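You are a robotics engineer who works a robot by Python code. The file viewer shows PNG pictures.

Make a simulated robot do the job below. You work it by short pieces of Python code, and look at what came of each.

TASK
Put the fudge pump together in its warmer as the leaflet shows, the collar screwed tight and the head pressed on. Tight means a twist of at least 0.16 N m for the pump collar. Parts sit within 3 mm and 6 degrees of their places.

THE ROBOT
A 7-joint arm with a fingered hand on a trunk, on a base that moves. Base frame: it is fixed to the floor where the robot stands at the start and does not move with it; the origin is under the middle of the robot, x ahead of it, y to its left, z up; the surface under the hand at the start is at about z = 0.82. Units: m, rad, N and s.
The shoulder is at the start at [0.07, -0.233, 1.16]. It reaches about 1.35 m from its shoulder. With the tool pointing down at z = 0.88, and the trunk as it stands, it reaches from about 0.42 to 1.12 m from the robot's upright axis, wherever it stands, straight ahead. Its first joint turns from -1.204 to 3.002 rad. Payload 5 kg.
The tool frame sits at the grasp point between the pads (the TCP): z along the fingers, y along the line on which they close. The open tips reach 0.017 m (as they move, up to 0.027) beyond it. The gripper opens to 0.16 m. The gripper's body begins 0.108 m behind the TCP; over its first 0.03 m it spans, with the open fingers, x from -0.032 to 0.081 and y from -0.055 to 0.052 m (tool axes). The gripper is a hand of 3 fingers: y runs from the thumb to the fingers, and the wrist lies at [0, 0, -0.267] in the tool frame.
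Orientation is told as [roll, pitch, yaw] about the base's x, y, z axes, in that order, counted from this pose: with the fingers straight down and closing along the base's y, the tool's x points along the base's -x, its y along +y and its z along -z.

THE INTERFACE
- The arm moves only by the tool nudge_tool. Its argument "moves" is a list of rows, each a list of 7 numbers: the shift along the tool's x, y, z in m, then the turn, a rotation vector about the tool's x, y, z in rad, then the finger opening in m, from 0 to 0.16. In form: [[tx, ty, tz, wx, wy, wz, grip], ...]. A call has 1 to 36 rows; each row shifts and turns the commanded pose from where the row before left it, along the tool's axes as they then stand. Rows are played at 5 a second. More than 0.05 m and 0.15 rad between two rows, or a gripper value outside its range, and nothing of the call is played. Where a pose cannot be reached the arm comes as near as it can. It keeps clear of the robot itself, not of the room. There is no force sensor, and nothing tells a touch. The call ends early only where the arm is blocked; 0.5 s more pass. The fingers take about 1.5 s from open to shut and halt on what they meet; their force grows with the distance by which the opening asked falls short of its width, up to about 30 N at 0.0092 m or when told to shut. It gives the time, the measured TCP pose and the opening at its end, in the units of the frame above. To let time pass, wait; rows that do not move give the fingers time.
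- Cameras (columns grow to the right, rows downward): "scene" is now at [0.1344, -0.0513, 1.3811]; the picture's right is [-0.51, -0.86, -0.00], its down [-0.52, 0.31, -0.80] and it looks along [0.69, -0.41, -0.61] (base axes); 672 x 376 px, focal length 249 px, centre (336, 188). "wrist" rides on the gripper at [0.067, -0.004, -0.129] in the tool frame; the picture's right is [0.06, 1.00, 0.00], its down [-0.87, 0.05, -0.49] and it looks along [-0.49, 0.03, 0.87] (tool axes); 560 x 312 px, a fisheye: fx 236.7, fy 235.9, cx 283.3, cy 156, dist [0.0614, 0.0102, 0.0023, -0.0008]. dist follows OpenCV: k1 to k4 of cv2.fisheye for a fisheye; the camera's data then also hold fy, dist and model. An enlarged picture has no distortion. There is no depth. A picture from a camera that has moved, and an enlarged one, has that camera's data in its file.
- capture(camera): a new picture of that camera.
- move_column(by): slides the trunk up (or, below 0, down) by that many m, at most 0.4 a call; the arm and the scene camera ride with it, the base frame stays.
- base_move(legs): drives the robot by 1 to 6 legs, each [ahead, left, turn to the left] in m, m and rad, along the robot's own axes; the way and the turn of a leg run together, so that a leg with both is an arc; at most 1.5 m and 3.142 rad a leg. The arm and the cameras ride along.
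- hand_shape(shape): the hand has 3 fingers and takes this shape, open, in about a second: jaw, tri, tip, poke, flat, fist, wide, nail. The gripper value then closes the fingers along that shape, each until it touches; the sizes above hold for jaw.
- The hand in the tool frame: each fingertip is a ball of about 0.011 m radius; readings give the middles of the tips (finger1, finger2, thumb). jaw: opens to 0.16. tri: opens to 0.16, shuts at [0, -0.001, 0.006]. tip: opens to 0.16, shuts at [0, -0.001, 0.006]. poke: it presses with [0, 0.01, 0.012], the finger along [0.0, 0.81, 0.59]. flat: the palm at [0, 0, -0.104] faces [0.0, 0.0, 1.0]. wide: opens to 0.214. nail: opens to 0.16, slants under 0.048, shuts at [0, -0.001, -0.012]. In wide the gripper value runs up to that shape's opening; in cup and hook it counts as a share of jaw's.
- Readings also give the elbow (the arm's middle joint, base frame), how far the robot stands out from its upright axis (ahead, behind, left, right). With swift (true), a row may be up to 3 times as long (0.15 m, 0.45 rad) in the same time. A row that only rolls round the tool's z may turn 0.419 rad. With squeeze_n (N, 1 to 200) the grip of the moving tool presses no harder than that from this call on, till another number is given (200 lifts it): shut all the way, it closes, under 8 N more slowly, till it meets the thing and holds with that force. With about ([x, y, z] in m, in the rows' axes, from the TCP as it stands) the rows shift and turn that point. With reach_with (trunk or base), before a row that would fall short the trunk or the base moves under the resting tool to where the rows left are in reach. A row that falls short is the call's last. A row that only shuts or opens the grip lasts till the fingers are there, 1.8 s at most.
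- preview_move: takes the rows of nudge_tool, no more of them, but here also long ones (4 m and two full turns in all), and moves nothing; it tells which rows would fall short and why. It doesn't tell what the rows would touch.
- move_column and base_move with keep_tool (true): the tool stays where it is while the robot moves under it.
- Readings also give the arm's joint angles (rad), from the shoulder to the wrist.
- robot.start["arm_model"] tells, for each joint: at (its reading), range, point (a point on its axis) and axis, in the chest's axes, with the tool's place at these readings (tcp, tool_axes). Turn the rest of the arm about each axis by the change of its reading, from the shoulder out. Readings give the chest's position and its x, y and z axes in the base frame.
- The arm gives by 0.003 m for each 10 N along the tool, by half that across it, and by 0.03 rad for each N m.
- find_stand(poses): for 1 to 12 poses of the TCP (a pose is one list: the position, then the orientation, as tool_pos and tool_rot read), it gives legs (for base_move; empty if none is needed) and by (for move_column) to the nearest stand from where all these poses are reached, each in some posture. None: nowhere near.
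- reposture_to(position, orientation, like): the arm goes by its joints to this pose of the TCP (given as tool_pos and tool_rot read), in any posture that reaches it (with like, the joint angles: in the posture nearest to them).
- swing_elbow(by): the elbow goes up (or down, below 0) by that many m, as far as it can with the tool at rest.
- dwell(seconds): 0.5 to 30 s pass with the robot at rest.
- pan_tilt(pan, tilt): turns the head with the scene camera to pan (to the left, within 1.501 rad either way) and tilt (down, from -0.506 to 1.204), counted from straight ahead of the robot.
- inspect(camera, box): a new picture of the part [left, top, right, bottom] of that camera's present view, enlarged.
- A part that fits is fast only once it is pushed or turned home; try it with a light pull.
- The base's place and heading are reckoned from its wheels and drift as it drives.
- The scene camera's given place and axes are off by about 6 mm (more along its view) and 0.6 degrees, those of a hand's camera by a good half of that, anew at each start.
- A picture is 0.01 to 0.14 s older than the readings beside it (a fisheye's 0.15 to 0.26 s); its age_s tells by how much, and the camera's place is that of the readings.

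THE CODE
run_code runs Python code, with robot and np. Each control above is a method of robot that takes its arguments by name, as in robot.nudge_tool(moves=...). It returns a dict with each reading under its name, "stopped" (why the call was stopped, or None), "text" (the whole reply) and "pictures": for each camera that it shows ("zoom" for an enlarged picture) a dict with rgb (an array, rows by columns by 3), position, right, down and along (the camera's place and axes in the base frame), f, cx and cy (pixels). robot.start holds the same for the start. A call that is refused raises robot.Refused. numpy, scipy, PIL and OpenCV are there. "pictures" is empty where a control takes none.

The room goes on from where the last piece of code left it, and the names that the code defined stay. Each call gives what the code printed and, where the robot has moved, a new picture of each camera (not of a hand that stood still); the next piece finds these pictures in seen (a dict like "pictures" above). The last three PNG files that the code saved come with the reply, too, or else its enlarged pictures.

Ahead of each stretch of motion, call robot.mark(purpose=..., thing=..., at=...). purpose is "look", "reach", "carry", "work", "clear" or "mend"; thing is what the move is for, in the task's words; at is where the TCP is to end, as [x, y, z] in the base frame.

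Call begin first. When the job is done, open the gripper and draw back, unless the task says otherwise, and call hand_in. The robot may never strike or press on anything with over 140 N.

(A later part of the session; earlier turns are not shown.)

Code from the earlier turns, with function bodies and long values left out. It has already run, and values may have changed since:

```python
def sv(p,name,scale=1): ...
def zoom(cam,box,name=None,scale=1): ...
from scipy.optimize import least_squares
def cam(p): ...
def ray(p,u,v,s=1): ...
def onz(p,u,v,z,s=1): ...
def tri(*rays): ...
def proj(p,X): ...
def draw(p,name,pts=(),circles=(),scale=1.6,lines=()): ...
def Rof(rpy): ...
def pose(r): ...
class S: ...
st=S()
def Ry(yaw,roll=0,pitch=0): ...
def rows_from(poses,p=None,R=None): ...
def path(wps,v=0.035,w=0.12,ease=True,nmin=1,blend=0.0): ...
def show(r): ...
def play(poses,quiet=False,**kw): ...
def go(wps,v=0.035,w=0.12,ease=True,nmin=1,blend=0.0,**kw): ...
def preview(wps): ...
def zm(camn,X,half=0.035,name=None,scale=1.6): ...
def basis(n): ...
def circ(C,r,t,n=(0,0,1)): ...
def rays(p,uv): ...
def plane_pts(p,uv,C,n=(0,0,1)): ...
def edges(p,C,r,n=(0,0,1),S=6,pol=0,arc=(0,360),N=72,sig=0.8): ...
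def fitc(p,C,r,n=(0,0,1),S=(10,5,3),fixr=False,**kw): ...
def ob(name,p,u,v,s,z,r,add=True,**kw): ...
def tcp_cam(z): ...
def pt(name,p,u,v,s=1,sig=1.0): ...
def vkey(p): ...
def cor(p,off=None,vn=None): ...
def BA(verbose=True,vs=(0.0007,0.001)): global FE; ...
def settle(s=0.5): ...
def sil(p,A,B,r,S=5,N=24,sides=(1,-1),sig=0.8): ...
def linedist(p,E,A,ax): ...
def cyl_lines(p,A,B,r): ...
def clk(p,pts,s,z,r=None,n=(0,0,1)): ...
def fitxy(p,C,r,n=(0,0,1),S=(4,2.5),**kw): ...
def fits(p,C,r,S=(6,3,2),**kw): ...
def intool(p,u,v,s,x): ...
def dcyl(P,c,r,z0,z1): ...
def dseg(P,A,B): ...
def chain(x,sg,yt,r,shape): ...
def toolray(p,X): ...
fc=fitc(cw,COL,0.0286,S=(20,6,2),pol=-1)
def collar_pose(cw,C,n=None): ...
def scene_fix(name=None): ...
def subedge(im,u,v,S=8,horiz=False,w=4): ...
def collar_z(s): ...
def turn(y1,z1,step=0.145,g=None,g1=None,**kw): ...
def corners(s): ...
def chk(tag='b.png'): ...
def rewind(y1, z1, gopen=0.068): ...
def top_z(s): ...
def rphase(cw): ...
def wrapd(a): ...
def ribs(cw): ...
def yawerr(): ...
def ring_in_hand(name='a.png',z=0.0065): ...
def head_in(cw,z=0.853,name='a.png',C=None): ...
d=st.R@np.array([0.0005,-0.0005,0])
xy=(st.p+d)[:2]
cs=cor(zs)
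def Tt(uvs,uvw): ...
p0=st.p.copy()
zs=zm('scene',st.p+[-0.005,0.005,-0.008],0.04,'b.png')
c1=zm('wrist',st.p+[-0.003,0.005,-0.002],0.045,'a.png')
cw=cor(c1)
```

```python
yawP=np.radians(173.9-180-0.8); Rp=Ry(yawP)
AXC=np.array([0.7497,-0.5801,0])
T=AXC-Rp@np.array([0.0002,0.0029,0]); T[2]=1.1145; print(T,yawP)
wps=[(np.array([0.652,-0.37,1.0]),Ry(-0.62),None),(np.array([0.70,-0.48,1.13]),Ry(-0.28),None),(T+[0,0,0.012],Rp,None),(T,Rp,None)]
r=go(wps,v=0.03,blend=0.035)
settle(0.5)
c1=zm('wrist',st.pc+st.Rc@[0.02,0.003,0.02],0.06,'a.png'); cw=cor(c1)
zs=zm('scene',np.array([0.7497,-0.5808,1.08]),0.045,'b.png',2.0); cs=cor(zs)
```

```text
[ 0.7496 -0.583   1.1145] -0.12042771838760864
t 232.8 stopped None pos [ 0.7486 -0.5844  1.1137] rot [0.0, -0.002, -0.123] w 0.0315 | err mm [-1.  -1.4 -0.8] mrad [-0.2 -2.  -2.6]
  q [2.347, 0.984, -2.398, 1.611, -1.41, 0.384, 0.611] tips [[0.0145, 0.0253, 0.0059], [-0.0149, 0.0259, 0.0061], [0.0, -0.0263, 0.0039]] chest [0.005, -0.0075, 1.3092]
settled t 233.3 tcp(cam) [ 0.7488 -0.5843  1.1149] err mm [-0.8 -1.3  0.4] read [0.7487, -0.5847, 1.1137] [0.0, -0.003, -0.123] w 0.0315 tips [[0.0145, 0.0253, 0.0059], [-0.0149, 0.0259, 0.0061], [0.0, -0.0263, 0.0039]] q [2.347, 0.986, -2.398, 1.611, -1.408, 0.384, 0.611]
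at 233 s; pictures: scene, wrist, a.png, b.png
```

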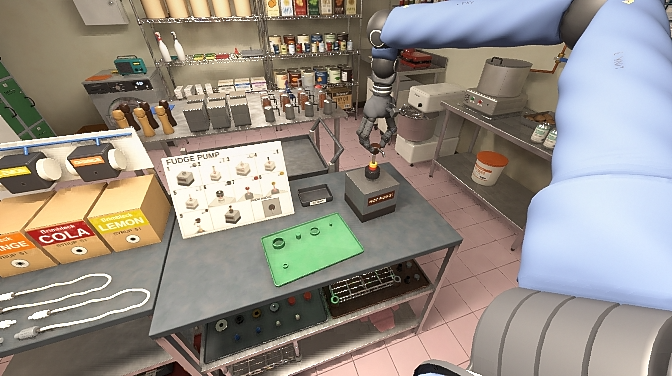

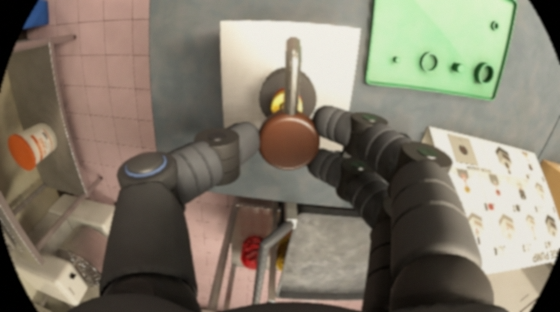

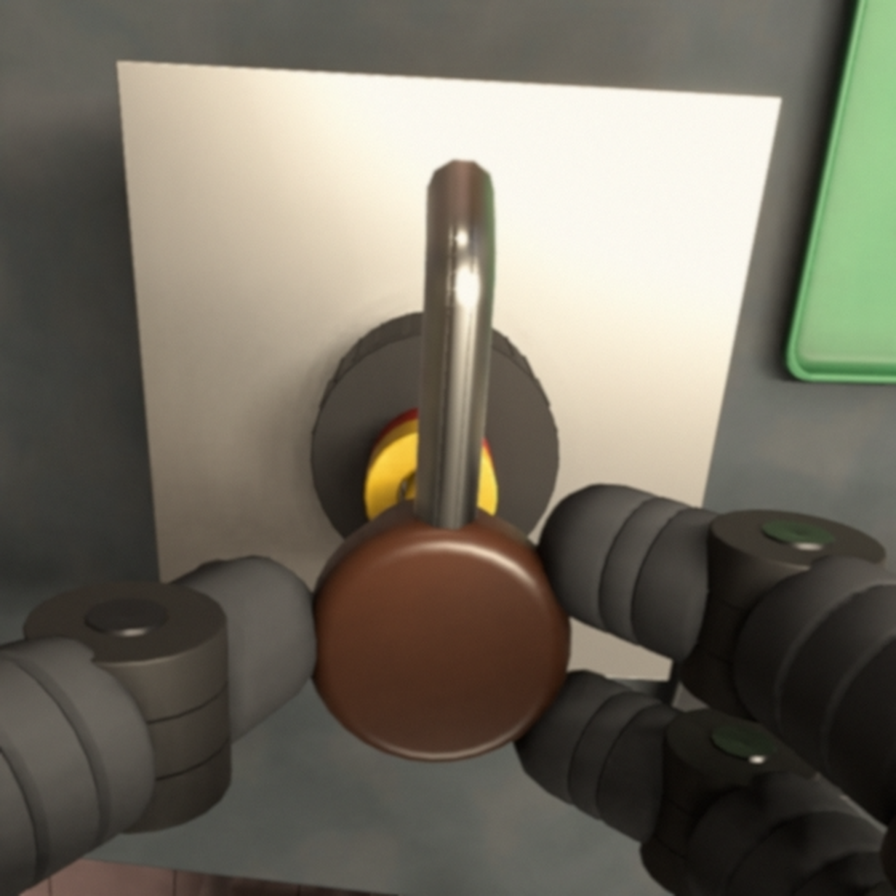

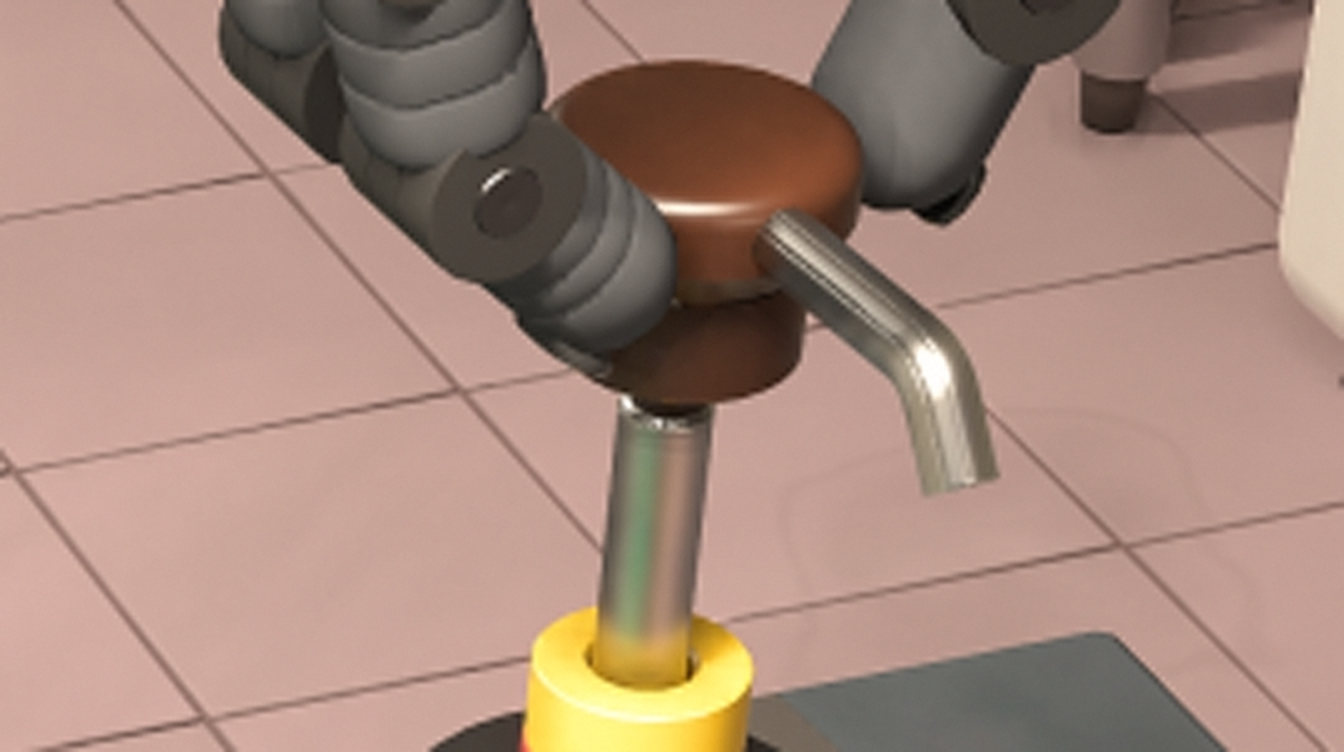

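```python
def circ(p,uv,z,s,r=None,c0=(0.75,-0.581)):
    Q=np.array([onz(p,u,v,z,s) for u,v in uv])
    if r is None:
        so=least_squares(lambda x:np.linalg.norm(Q[:,:2]-x[:2],axis=1)-x[2],[*c0,0.015])
    else:
        so=least_squares(lambda x:np.linalg.norm(Q[:,:2]-x[:2],axis=1)-r,list(c0))
    return so.x,np.round(np.abs(so.fun).max()*1e3,2)
# wrist: fine zoom
c2=cor(zm('wrist',st.pc+st.Rc@[0.006,0.003,0.02],0.036,'c.png'))
zt=st.pc[2]
fk=fitc(c2,st.pc+st.Rc@[0.0002,0.0029,0.0023],0.0191,S=(6,3,2),pol=1,arc=None) if False else None
# warmer edge and spout
A=onz(cw,118,61,0.971,1.6);B=onz(cw,781,98,0.971,1.6); print('front edge',A,B,'normal',np.degrees(np.arctan2(*(B-A)[[1,0]]))+90)
A=onz(cw,445.5,510,zt-0.006,1.6);B=onz(cw,459.5,290,zt-0.006,1.6); print('spout',A,B,np.degrees(np.arctan2(*(B-A)[[1,0]])))
print('knob wrist',circ(cw,[(314,640),(325,700),(372,745),(438,761),(505,745),(552,703),(571,640)],zt-0.0023,1.6))
fc=fitc(cw,np.array([0.7497,-0.5808,1.0155]),0.0282,S=(8,4,2),pol=1); print('collar',fc['C'],fc['r'],fc['rms'],fc['n'])
print('yellow wrist',circ(cw,[(365,490),(369,516),(378,455),(400,438),(491,460),(497,490),(495,512)],1.0393,1.6))
# scene
fy=fitc(cs,onz(cs,641,663,1.0393,2.0),0.0138,S=(6,3,2),pol=-1); print('yellow scene',fy['C'],fy['r'],fy['rms'],fy['n'])
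for z in (zt-0.028,zt-0.030,zt-0.032):
    print('stem bottom scene',z,circ(cs,[(607,385),(640,399),(700,405),(735,401),(770,389),(795,371),(802,352)],z,2.0))
print('knob scene',circ(cs,[(556,105),(590,78),(640,63),(690,59),(750,66),(810,90),(845,118),(861,150)],zt-0.001,2.0))
print('rod top',circ(cs,[(620,402),(628,418),(663,430),(700,424),(713,408)],1.0775,2.0))
```

```text
front edge [ 0.6649 -0.6483  0.971 ] [ 0.6818 -0.4951  0.971 ] normal 173.70366657612703
spout [ 0.7293 -0.5794  1.1089] [ 0.7007 -0.5763  1.1089] 173.77717436799676
knob wrist (array([ 0.75  , -0.5811,  0.019 ]), np.float64(0.22))
Traceback (most recent call last):
  File "code111", line 16, in <module>
    fc=fitc(cw,np.array([0.7497,-0.5808,1.0155]),0.0282,S=(8,4,2),pol=1); print('collar',fc['C'],fc['r'],fc['rms'],fc['n'])
  File "code10", line 38, in fitc
    E=edges(p,C,r,n,s_,**kw); k=p['f']/np.linalg.norm(C-p['position'])
  File "code10", line 17, in edges
    u=proj(p,circ(C,r,t,n)); tg=proj(p,circ(C,r,t+1e-3,n))-u
             ~~~~^^^^^^^^^
  File "code111", line 2, in circ
    Q=np.array([onz(p,u,v,z,s) for u,v in uv])
                                          ^^
TypeError: 'float' object is not iterable
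at 233 s; pictures: c.png
```

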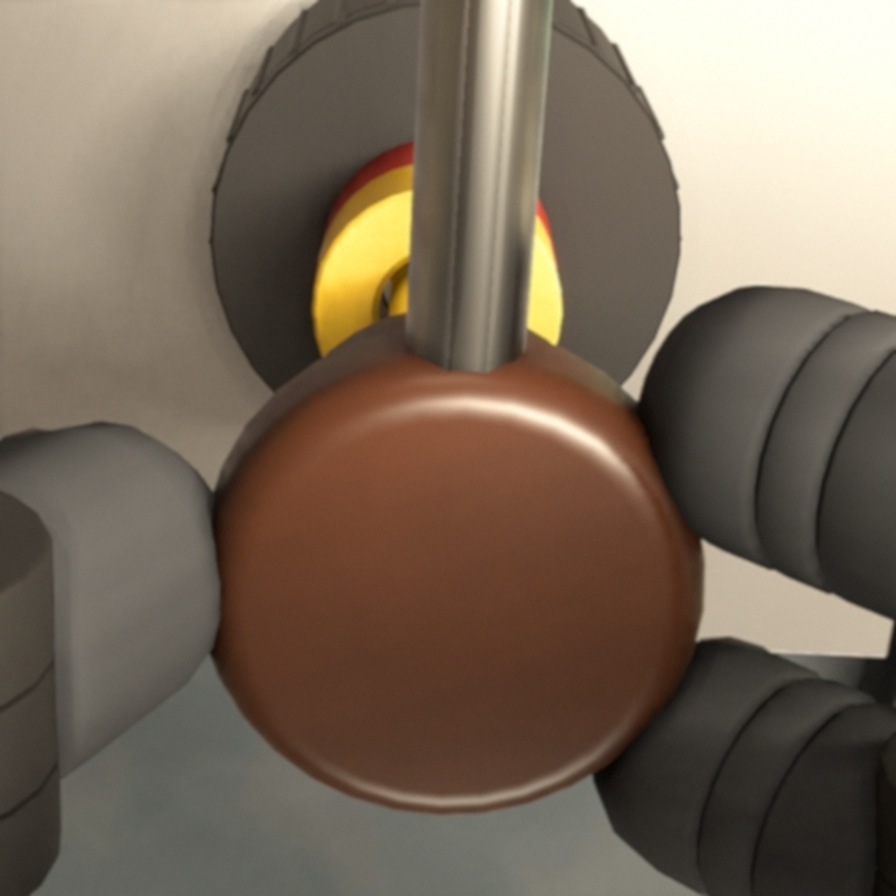

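```python
cfit=circ
def circ(C,r,t,n=(0,0,1)):
    a,b,n=basis(n); t=np.atleast_1d(t)
    return np.array(C)+r*(np.outer(np.cos(t),a)+np.outer(np.sin(t),b))
print('knob c2',cfit(c2,[(217,580),(217,655),(262,735),(345,790),(445,812),(530,800),(592,774),(692,660),(703,580)],zt-0.0023,1.6))
fc=fitc(c2,np.array([0.7497,-0.5808,1.0155]),0.0282,S=(8,4,2),pol=1); print('collar',fc['C'],fc['r'],fc['rms'],fc['n'])
print('collar top edge',cfit(c2,[(213,240),(228,140),(300,50),(380,8),(560,27),(625,80),(665,145),(679,240),(655,345),(260,370)],1.0155,1.6))
print('yellow wrist',cfit(c2,[(313,310),(320,350),(328,250),(365,210),(410,190),(540,228),(557,268),(563,310),(558,343)],1.0393,1.6))
fy=fitc(cs,onz(cs,641,663,1.0393,2.0),0.0138,S=(6,3,2),pol=-1); print('yellow scene',fy['C'],fy['r'],fy['rms'],fy['n'])
for z in (zt-0.028,zt-0.030,zt-0.032):
    print('stem bottom scene',z,cfit(cs,[(607,385),(640,399),(700,405),(735,401),(770,389),(795,371),(802,352)],z,2.0))
print('knob scene',cfit(cs,[(556,105),(590,78),(640,63),(690,59),(750,66),(810,90),(845,118),(861,150)],zt-0.001,2.0))
print('rod top',cfit(cs,[(620,402),(628,418),(663,430),(700,424),(713,408)],1.0775,2.0))
ax=fy['C'][:2]
draw(cs,'b.png',scale=2.0,circles=[(np.r_[ax,1.0393],0.0138),(np.r_[ax,1.0775],0.0058),(np.r_[ax,zt-0.030],0.015),(np.r_[ax,zt-0.0012],0.0191)])
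```

```text
knob c2 (array([ 0.75  , -0.5811,  0.0191]), np.float64(0.41))
collar [ 0.75   -0.5804  1.0155] 0.02879499264293818 0.30973581156090163 40
collar top edge (array([ 0.7499, -0.5802,  0.0287]), np.float64(0.55))
yellow wrist (array([ 0.7503, -0.5815,  0.014 ]), np.float64(0.41))
yellow scene [ 0.7517 -0.5801  1.0393] 0.013924136513628704 0.4782950034222004 54
stem bottom scene 1.0869015801980648 (array([ 0.7483, -0.5787,  0.0143]), np.float64(0.28))
stem bottom scene 1.0849015801980648 (array([ 0.751 , -0.581 ,  0.0143]), np.float64(0.28))
stem bottom scene 1.0829015801980648 (array([ 0.7537, -0.5834,  0.0144]), np.float64(0.28))
knob scene (array([ 0.7515, -0.5811,  0.0184]), np.float64(0.6))
rod top (array([ 0.7501, -0.5786,  0.0057]), np.float64(0.1))
at 233 s; pictures: b.png
```

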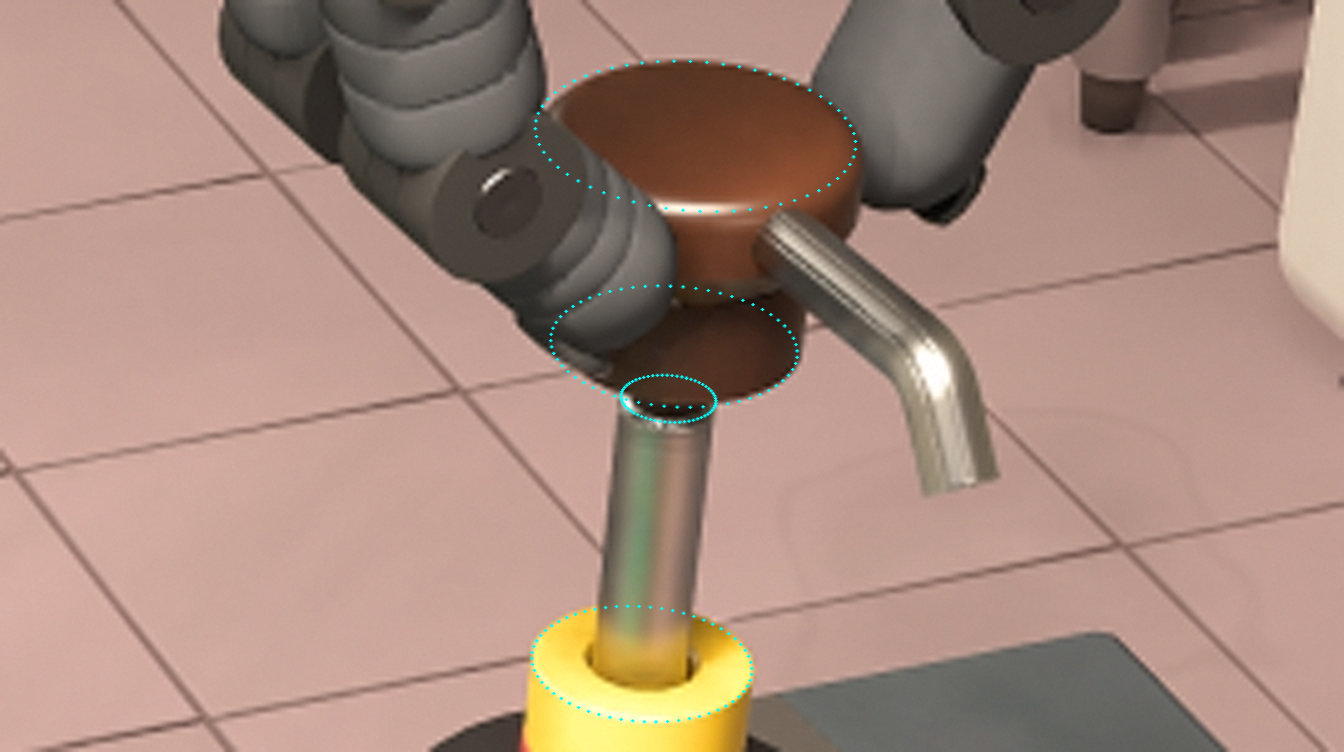

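```python
xy=st.p[:2]+np.array([0.0003,0.0005]); print(xy)
play([(np.r_[xy,z],st.R,0.0) for z in (1.112,1.1095,1.107,1.1045,1.102,1.0995)])
settle(0.5)
zs=zm('scene',np.array([0.7497,-0.5808,1.07]),0.045,'b.png',2.0); cs=cor(zs)
c2=cor(zm('wrist',st.pc+st.Rc@[0.006,0.003,0.02],0.036,'c.png'))
```

```text
[ 0.7499 -0.5825]
t 234.8 stopped None pos [ 0.7494 -0.5838  1.1004] rot [-0.001, -0.003, -0.126] w 0.0316 | err mm [-0.5 -1.3  0.9] mrad [-1.4 -2.9 -5.6]
  q [2.339, 0.984, -2.417, 1.616, -1.381, 0.379, 0.621] tips [[0.0145, 0.0253, 0.0059], [-0.0149, 0.0259, 0.0061], [0.0, -0.0263, 0.0039]] chest [0.0047, -0.0074, 1.3078]
settled t 235.3 tcp(cam) [ 0.7487 -0.5846  1.0998] err mm [-1.1 -2.1  0.3] read [0.7495, -0.584, 1.1003] [0.001, -0.005, -0.123] w 0.0316 tips [[0.0145, 0.0253, 0.0059], [-0.0149, 0.0259, 0.0061], [0.0, -0.0263, 0.0039]] q [2.339, 0.984, -2.417, 1.618, -1.381, 0.379, 0.621]
at 235 s; pictures: scene, wrist, b.png, c.png
```

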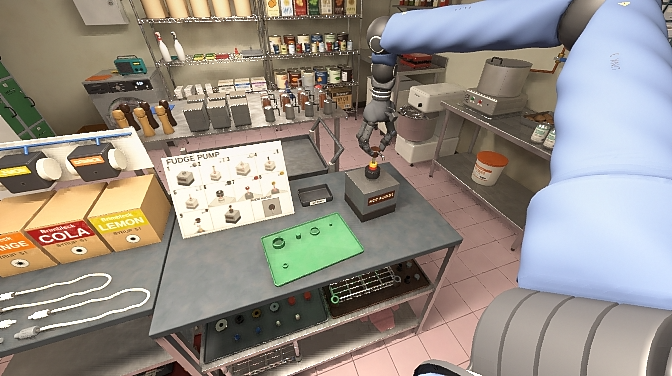

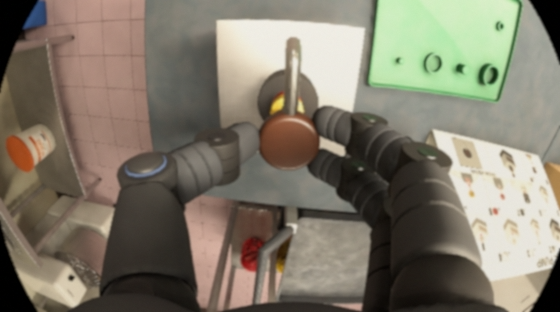

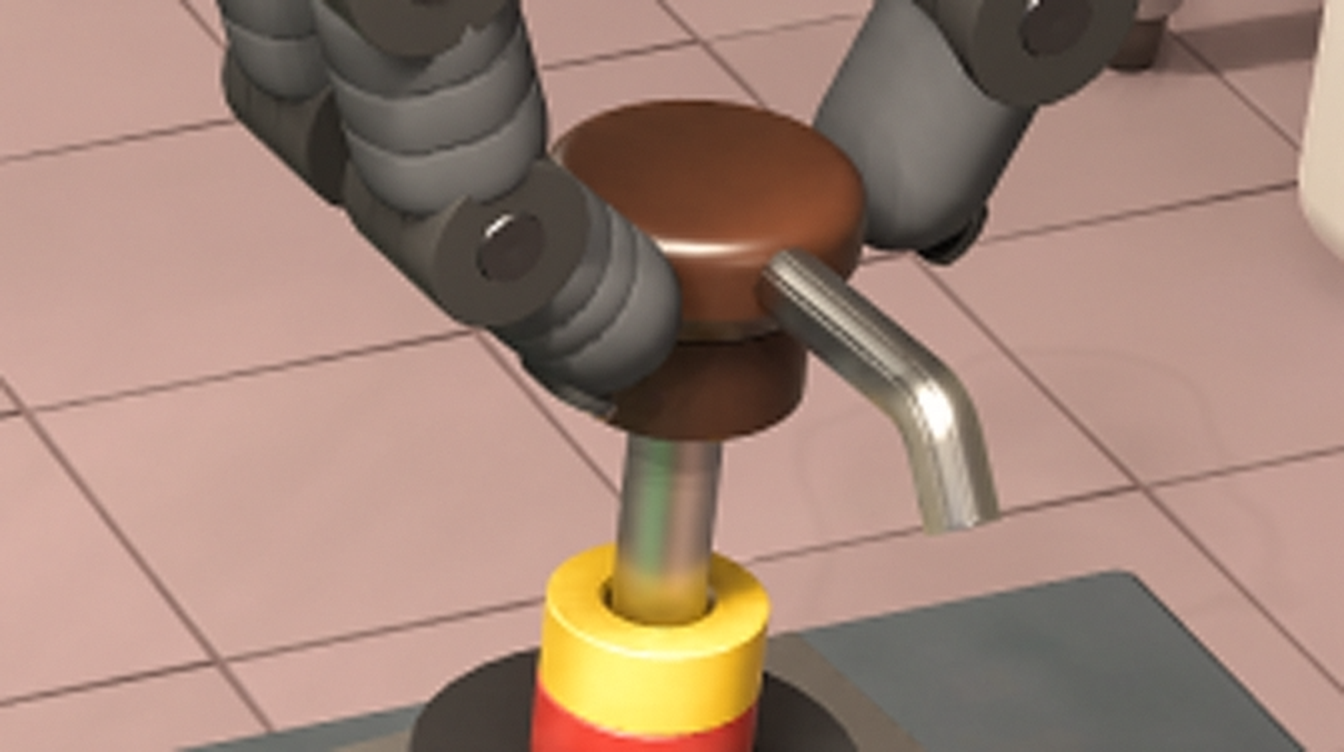

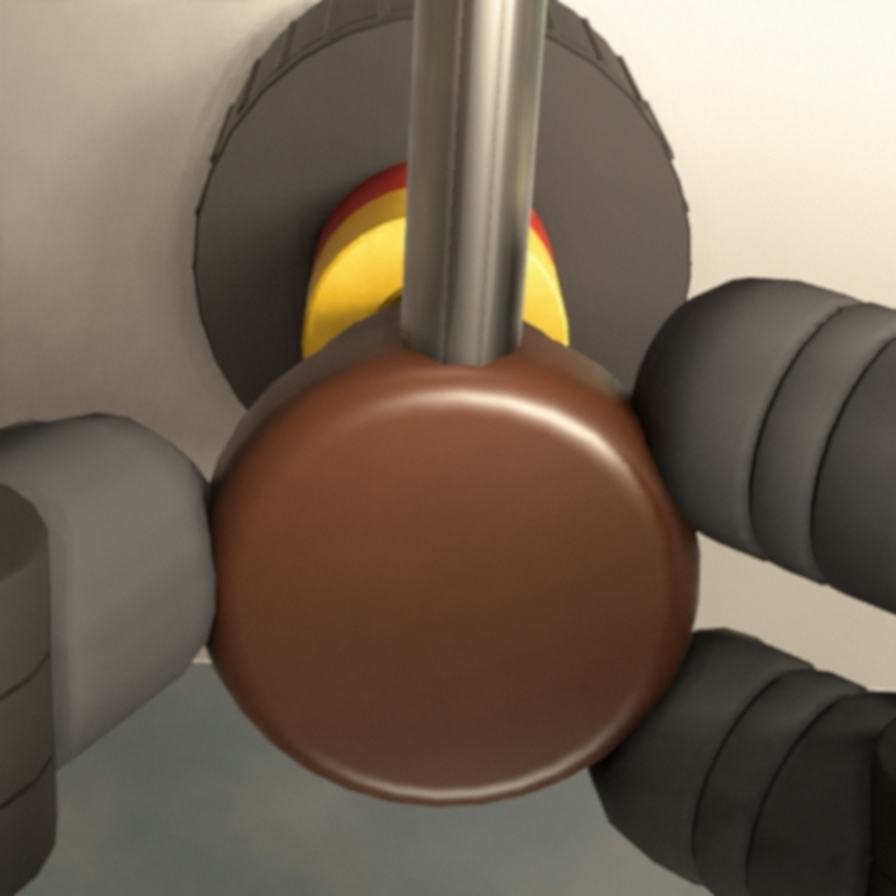

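```python
robot.mark(purpose='work',thing='head',at=[0.7499,-0.5825,1.07])
def look(tag=''):
    global cs,c2,zs
    zs=zm('scene',np.array([0.7497,-0.5808,1.06]),0.045,'b.png',1.8); cs=cor(zs)
    c2=cor(zm('wrist',st.pc+st.Rc@[0.006,0.003,0.02],0.036,'c.png',1.3))
xy=st.p[:2].copy()
play([(np.r_[xy,z],st.R,0.0) for z in (1.098,1.096,1.094,1.092)],squeeze_n=22)
settle(0.5); look()
```

```text
t 236.4 stopped None pos [ 0.7483 -0.5838  1.097 ] rot [0.001, -0.007, -0.123] w 0.0302 | err mm [-1.6 -1.3  5. ] mrad [ 0.1 -7.1 -2.6]
  q [2.332, 0.986, -2.414, 1.616, -1.375, 0.374, 0.621] tips [[0.0149, 0.0246, 0.0051], [-0.0148, 0.0241, 0.0061], [-0.0004, -0.0245, 0.0035]] chest [0.0042, -0.0076, 1.3097]
settled t 237.0 tcp(cam) [ 0.7508 -0.5845  1.0975] err mm [ 0.9 -2.   5.5] read [0.7484, -0.5838, 1.097] [0.001, -0.007, -0.123] w 0.0302 tips [[0.0149, 0.0246, 0.0051], [-0.0148, 0.0241, 0.0061], [-0.0004, -0.0245, 0.0035]] q [2.332, 0.986, -2.414, 1.616, -1.375, 0.374, 0.621]
at 237 s; pictures: scene, wrist, b.png, c.png
```

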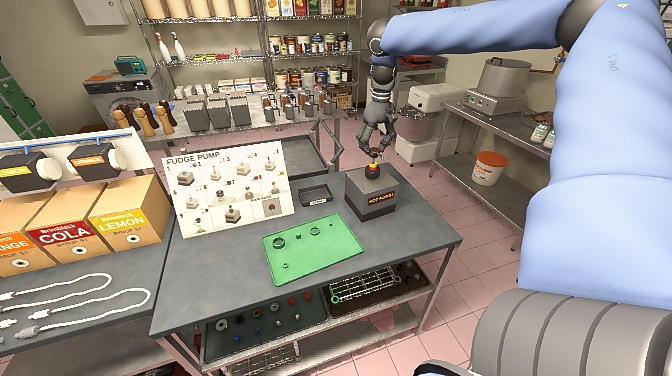

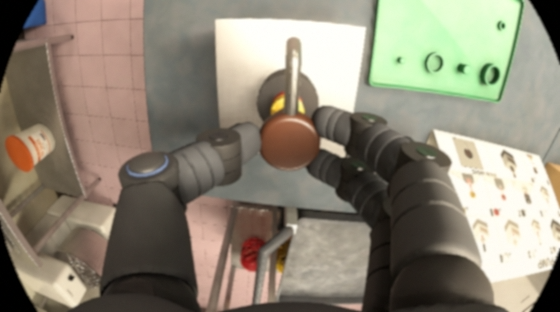

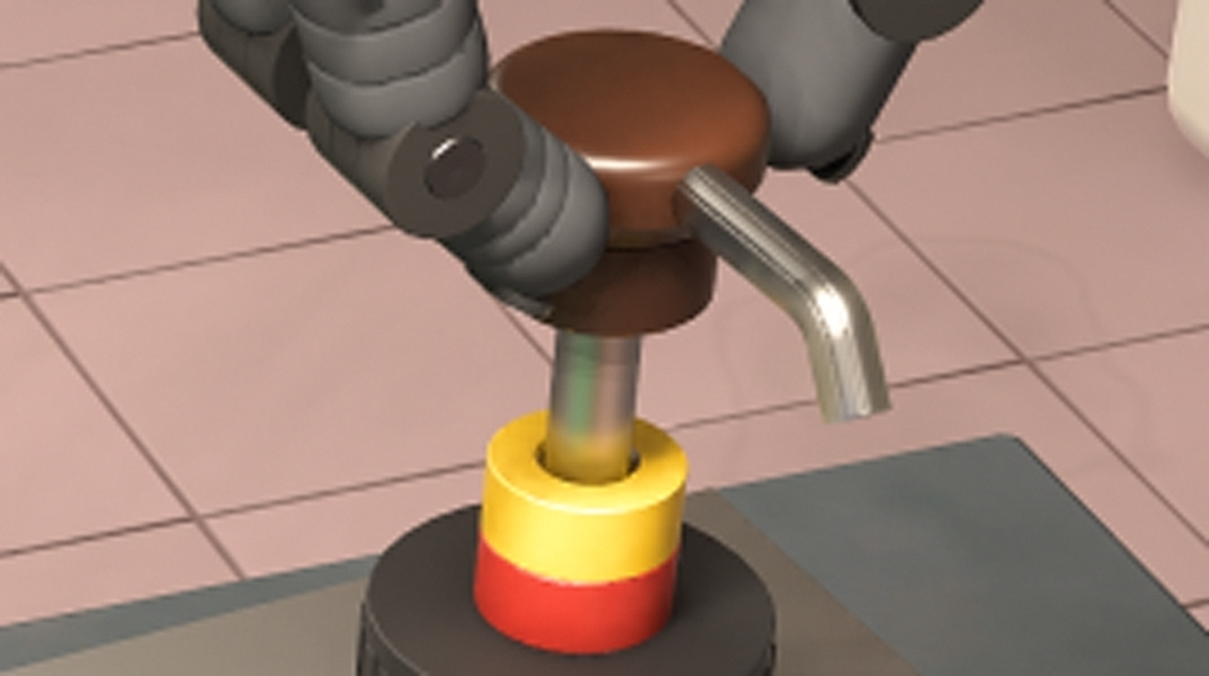

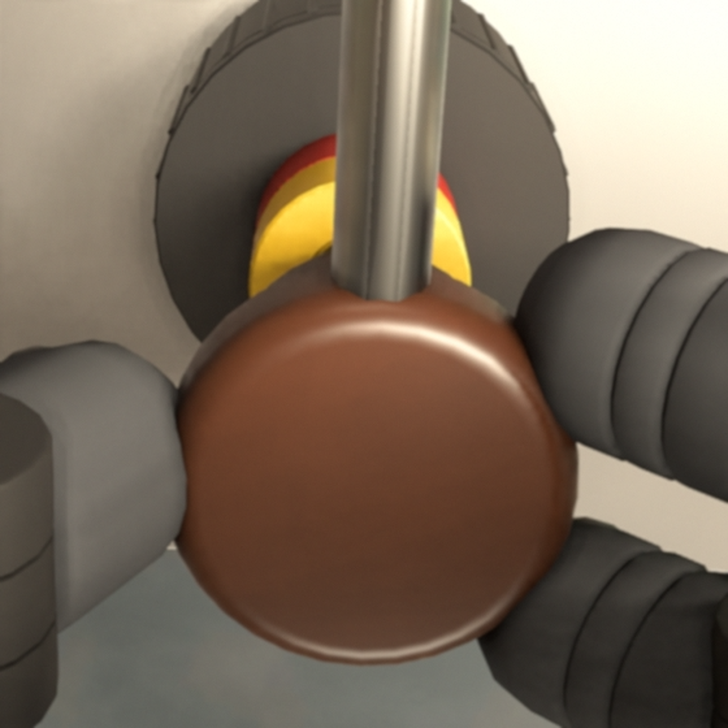

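```python
z1=robot.inspect(camera='scene',box=[214,204,250,225])['pictures']['zoom']; sv(z1,'a.png',2.0)
z2=robot.inspect(camera='scene',box=[180,216,216,237])['pictures']['zoom']; sv(z2,'b.png',2.0)
fy=fitc(cs,onz(cs,587,462,1.0393,1.8),0.0138,S=(6,3,2),pol=-1); print('yellow scene',fy['C'],fy['r'],fy['rms'],fy['n'])
def head_z(cs,uv,s,ax,r=0.015):
    f=lambda x:np.array([np.linalg.norm((onz(cs,u,v,x[0],s))[:2]-ax-x[1]*np.array([-0.66,-0.75]))-r for u,v in uv])
    so=least_squares(f,[1.067,0],x_scale=1e-3); return so.x,np.round(so.fun*1e3,2)
print(head_z(cs,[(553,320),(590,334),(625,337),(660,333),(695,317),(714,292)],1.8,fy['C'][:2]))
```

```text
yellow scene [ 0.7518 -0.5794  1.0393] 0.013831907744762005 0.4209396531914828 40
(array([1.0686, 0.0005]), array([-0.99,  0.24,  0.48,  0.39, -0.27, -0.52]))
at 237 s; pictures: a.png, b.png
```

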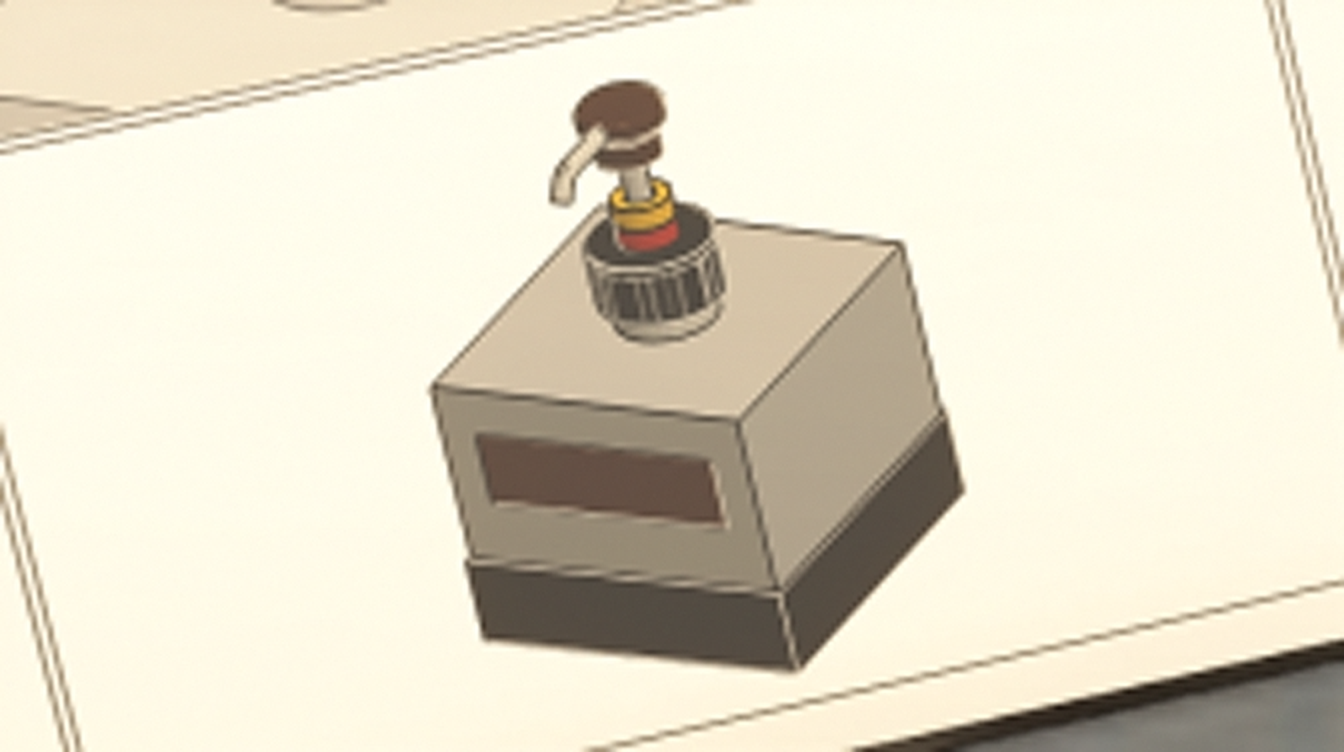

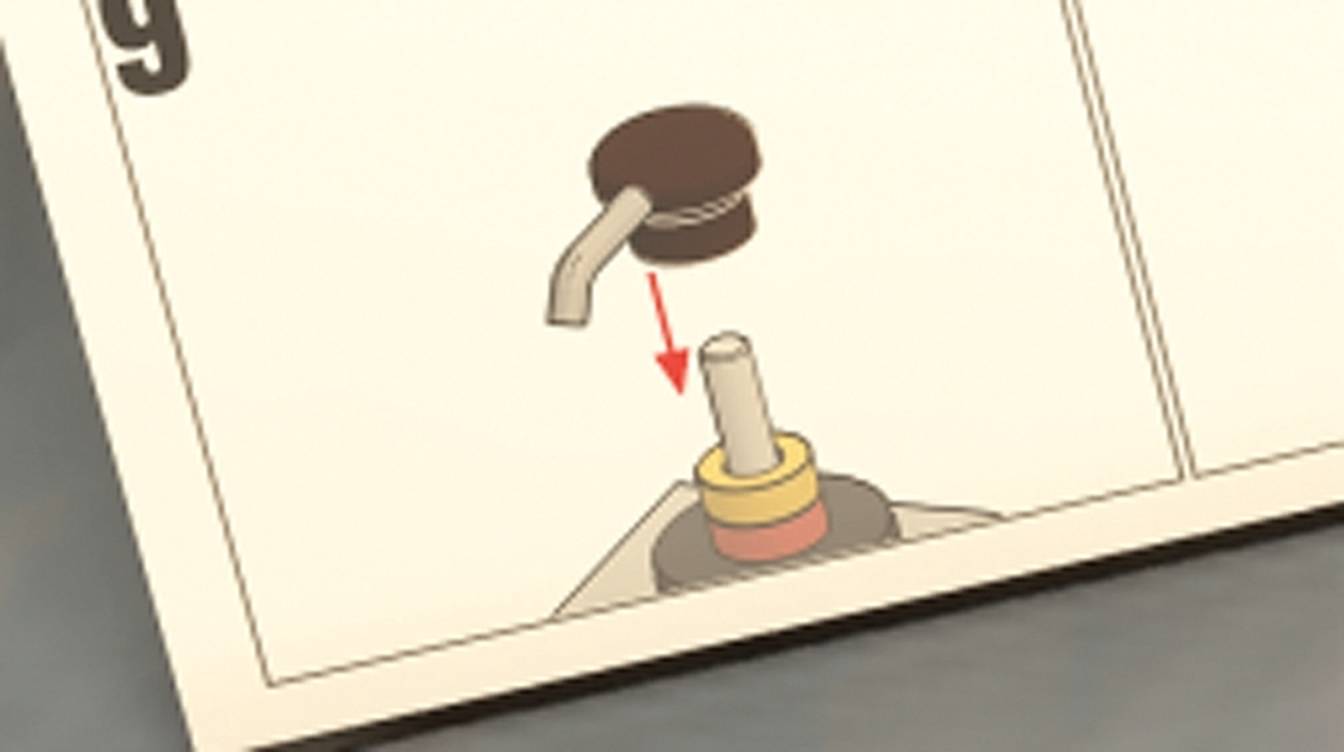

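```python
play([(np.r_[xy,z],st.R,0.0) for z in (1.0905,1.089,1.0875,1.086)],squeeze_n=28)
settle(0.5); look()
```

```text
t 238.0 stopped None pos [ 0.7485 -0.585   1.0911] rot [0.001, -0.007, -0.123] w 0.0302 | err mm [-1.4 -2.5  5.1] mrad [ 0.1 -7.1 -2.6]
  q [2.325, 0.99, -2.412, 1.618, -1.368, 0.368, 0.625] tips [[0.0149, 0.0246, 0.0051], [-0.0148, 0.0241, 0.0061], [-0.0004, -0.0245, 0.0035]] chest [0.0039, -0.0074, 1.3097]
settled t 238.5 tcp(cam) [ 0.7492 -0.5846  1.0913] err mm [-0.7 -2.1  5.3] read [0.7487, -0.5852, 1.091] [0.001, -0.007, -0.123] w 0.0302 tips [[0.0149, 0.0246, 0.0051], [-0.0148, 0.0241, 0.0061], [-0.0004, -0.0245, 0.0035]] q [2.325, 0.99, -2.412, 1.618, -1.368, 0.368, 0.623]
at 239 s; pictures: scene, wrist, b.png, c.png
```

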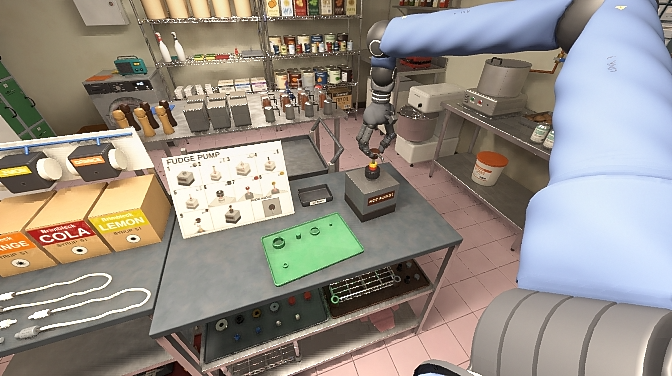

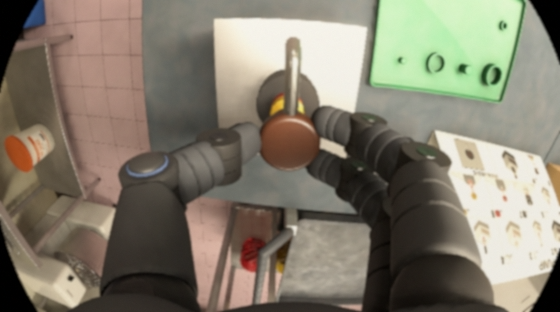

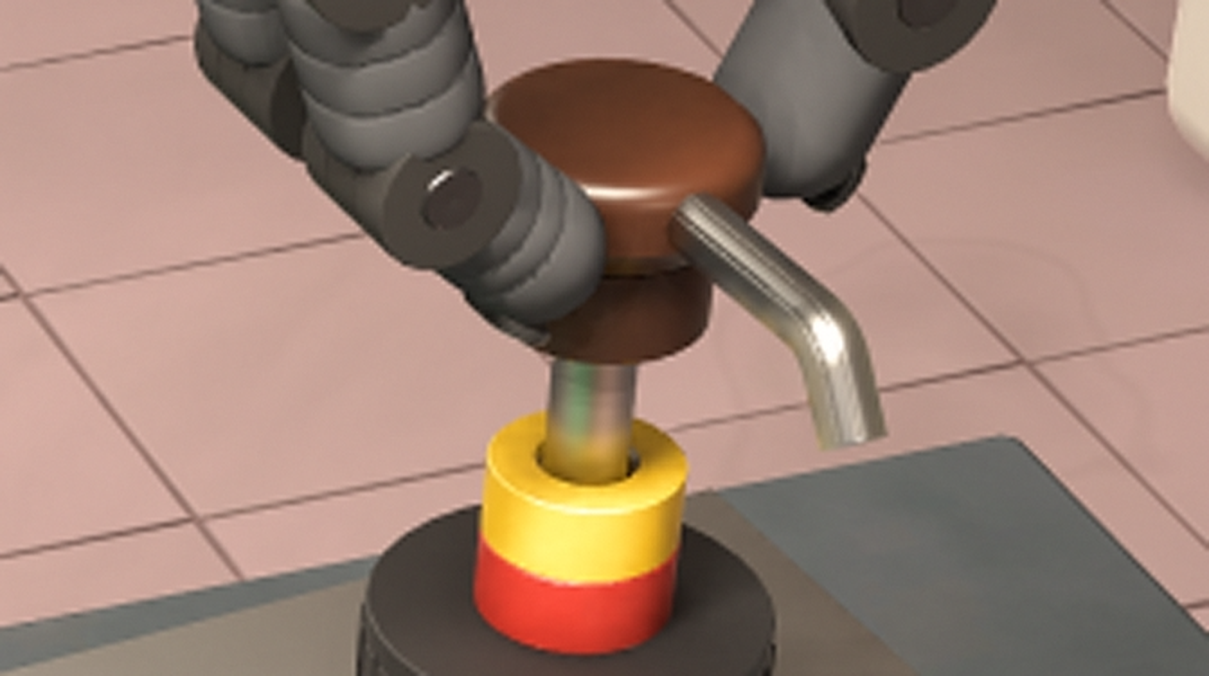

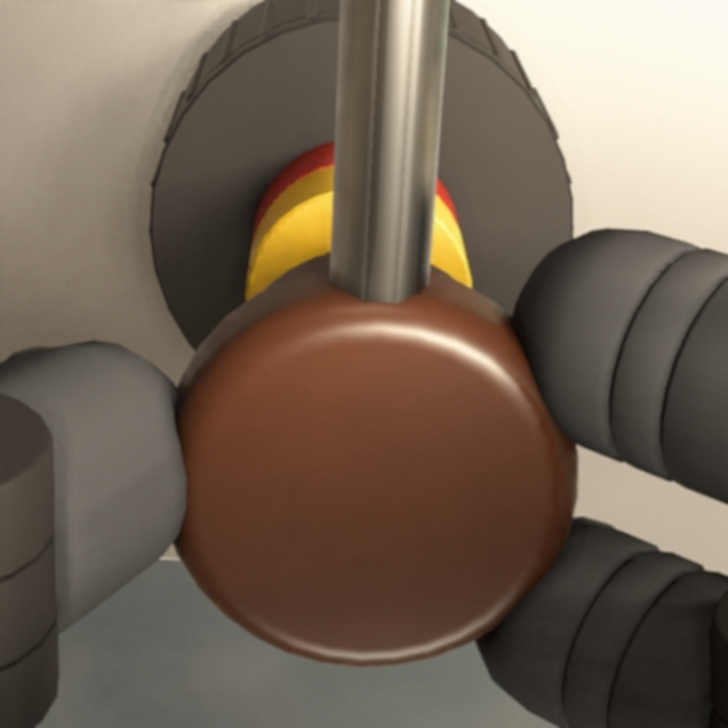

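```python
play([(np.r_[xy,z],st.R,0.0) for z in (1.0845,1.083,1.0815,1.080)])
settle(0.5); look()
```

```text
t 239.6 stopped None pos [ 0.7487 -0.5835  1.0912] rot [0.003, -0.008, -0.124] w 0.0312 | err mm [-1.2 -1.  11.2] mrad [ 2.  -8.3 -3.6]
  q [2.32, 0.99, -2.41, 1.614, -1.367, 0.367, 0.623] tips [[0.0155, 0.025, 0.0043], [-0.0147, 0.0248, 0.0056], [-0.0004, -0.0245, 0.0035]] chest [0.0028, -0.0056, 1.3082]
settled t 240.2 tcp(cam) [ 0.7497 -0.5838  1.0911] err mm [-0.2 -1.3 11.1] read [0.7489, -0.5835, 1.0911] [0.005, -0.008, -0.124] w 0.0312 tips [[0.0155, 0.025, 0.0043], [-0.0147, 0.0248, 0.0056], [-0.0004, -0.0245, 0.0035]] q [2.32, 0.99, -2.41, 1.614, -1.367, 0.368, 0.621]
at 240 s; pictures: scene, wrist, b.png, c.png
```

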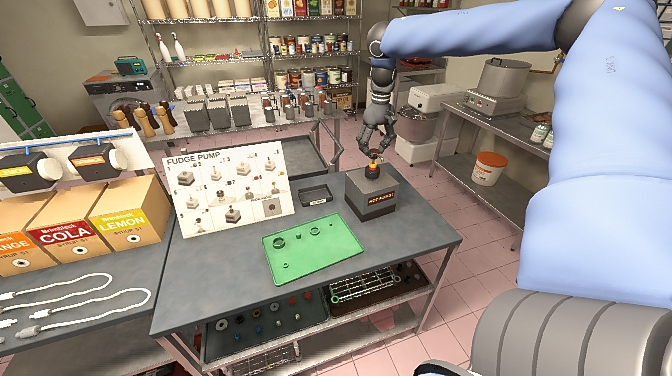

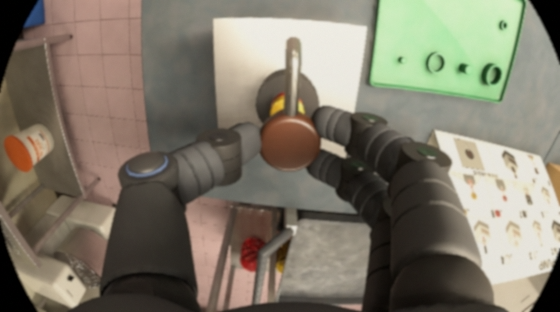

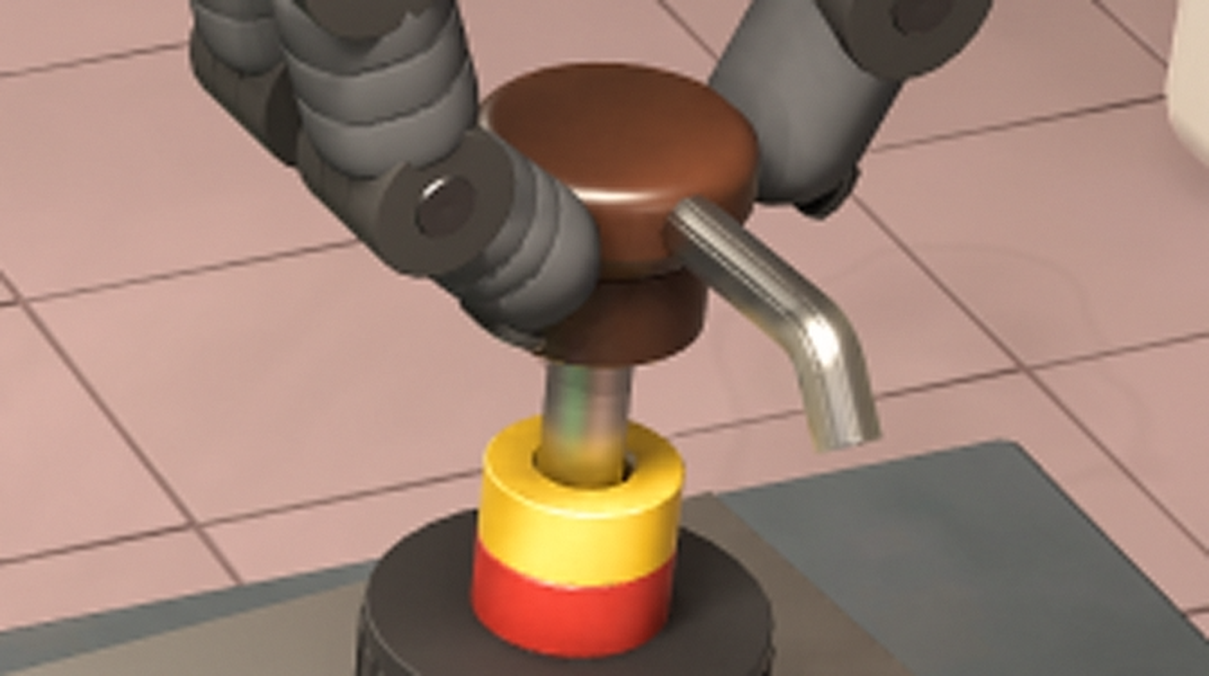

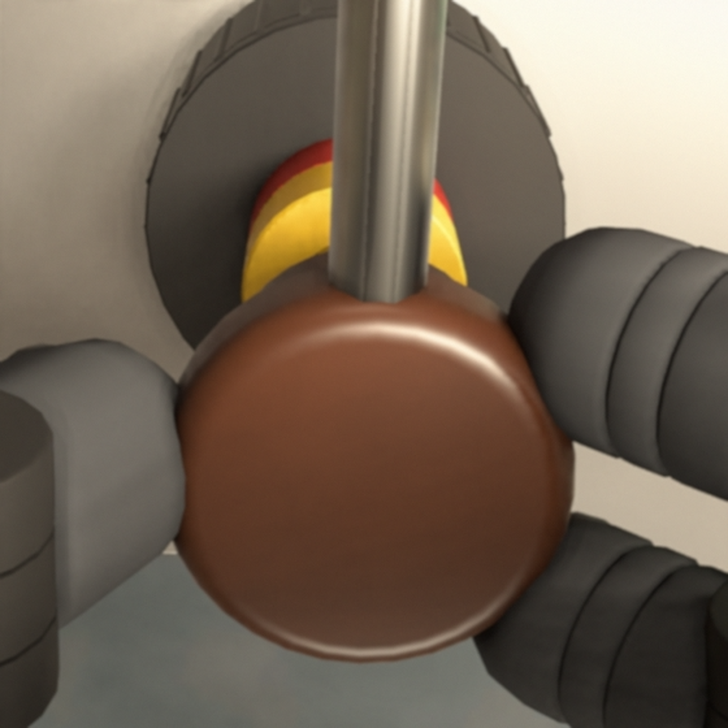

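```python
play([(np.r_[xy,z],st.R,0.0) for z in (1.086,1.091)],quiet=True)
play([(np.r_[xy,z],st.R,0.0) for z in (1.0925,1.094,1.0955)],squeeze_n=4)
settle(0.5); look()
fy=fitc(cs,onz(cs,585,464,1.0393,1.8),0.0138,S=(6,3,2),pol=-1); print('yellow scene',fy['C'],fy['r'],fy['rms'],fy['n'])
```

```text
t 241.8 stopped None pos [ 0.7484 -0.5838  1.0944] rot [0.0, -0.002, -0.124] w 0.0299 | err mm [-1.5 -1.3 -1.1] mrad [-0.2 -2.  -3.6]
  q [2.328, 0.99, -2.405, 1.62, -1.382, 0.368, 0.623] tips [[0.0146, 0.026, 0.0059], [-0.0149, 0.0265, 0.0057], [-0.0001, -0.0264, 0.0051]] chest [0.0052, -0.007, 1.308]
settled t 242.4 tcp(cam) [ 0.7479 -0.5849  1.096 ] err mm [-1.9 -2.4  0.5] read [0.7485, -0.5838, 1.0942] [0.0, -0.002, -0.124] w 0.0308 tips [[0.0146, 0.026, 0.0059], [-0.0149, 0.0265, 0.0057], [0.0002, -0.0271, 0.0051]] q [2.328, 0.99, -2.405, 1.62, -1.382, 0.37, 0.623]
yellow scene [ 0.7513 -0.5788  1.0393] 0.013359145519201074 0.7259822366402 38
at 242 s; pictures: scene, wrist, b.png, c.png
```

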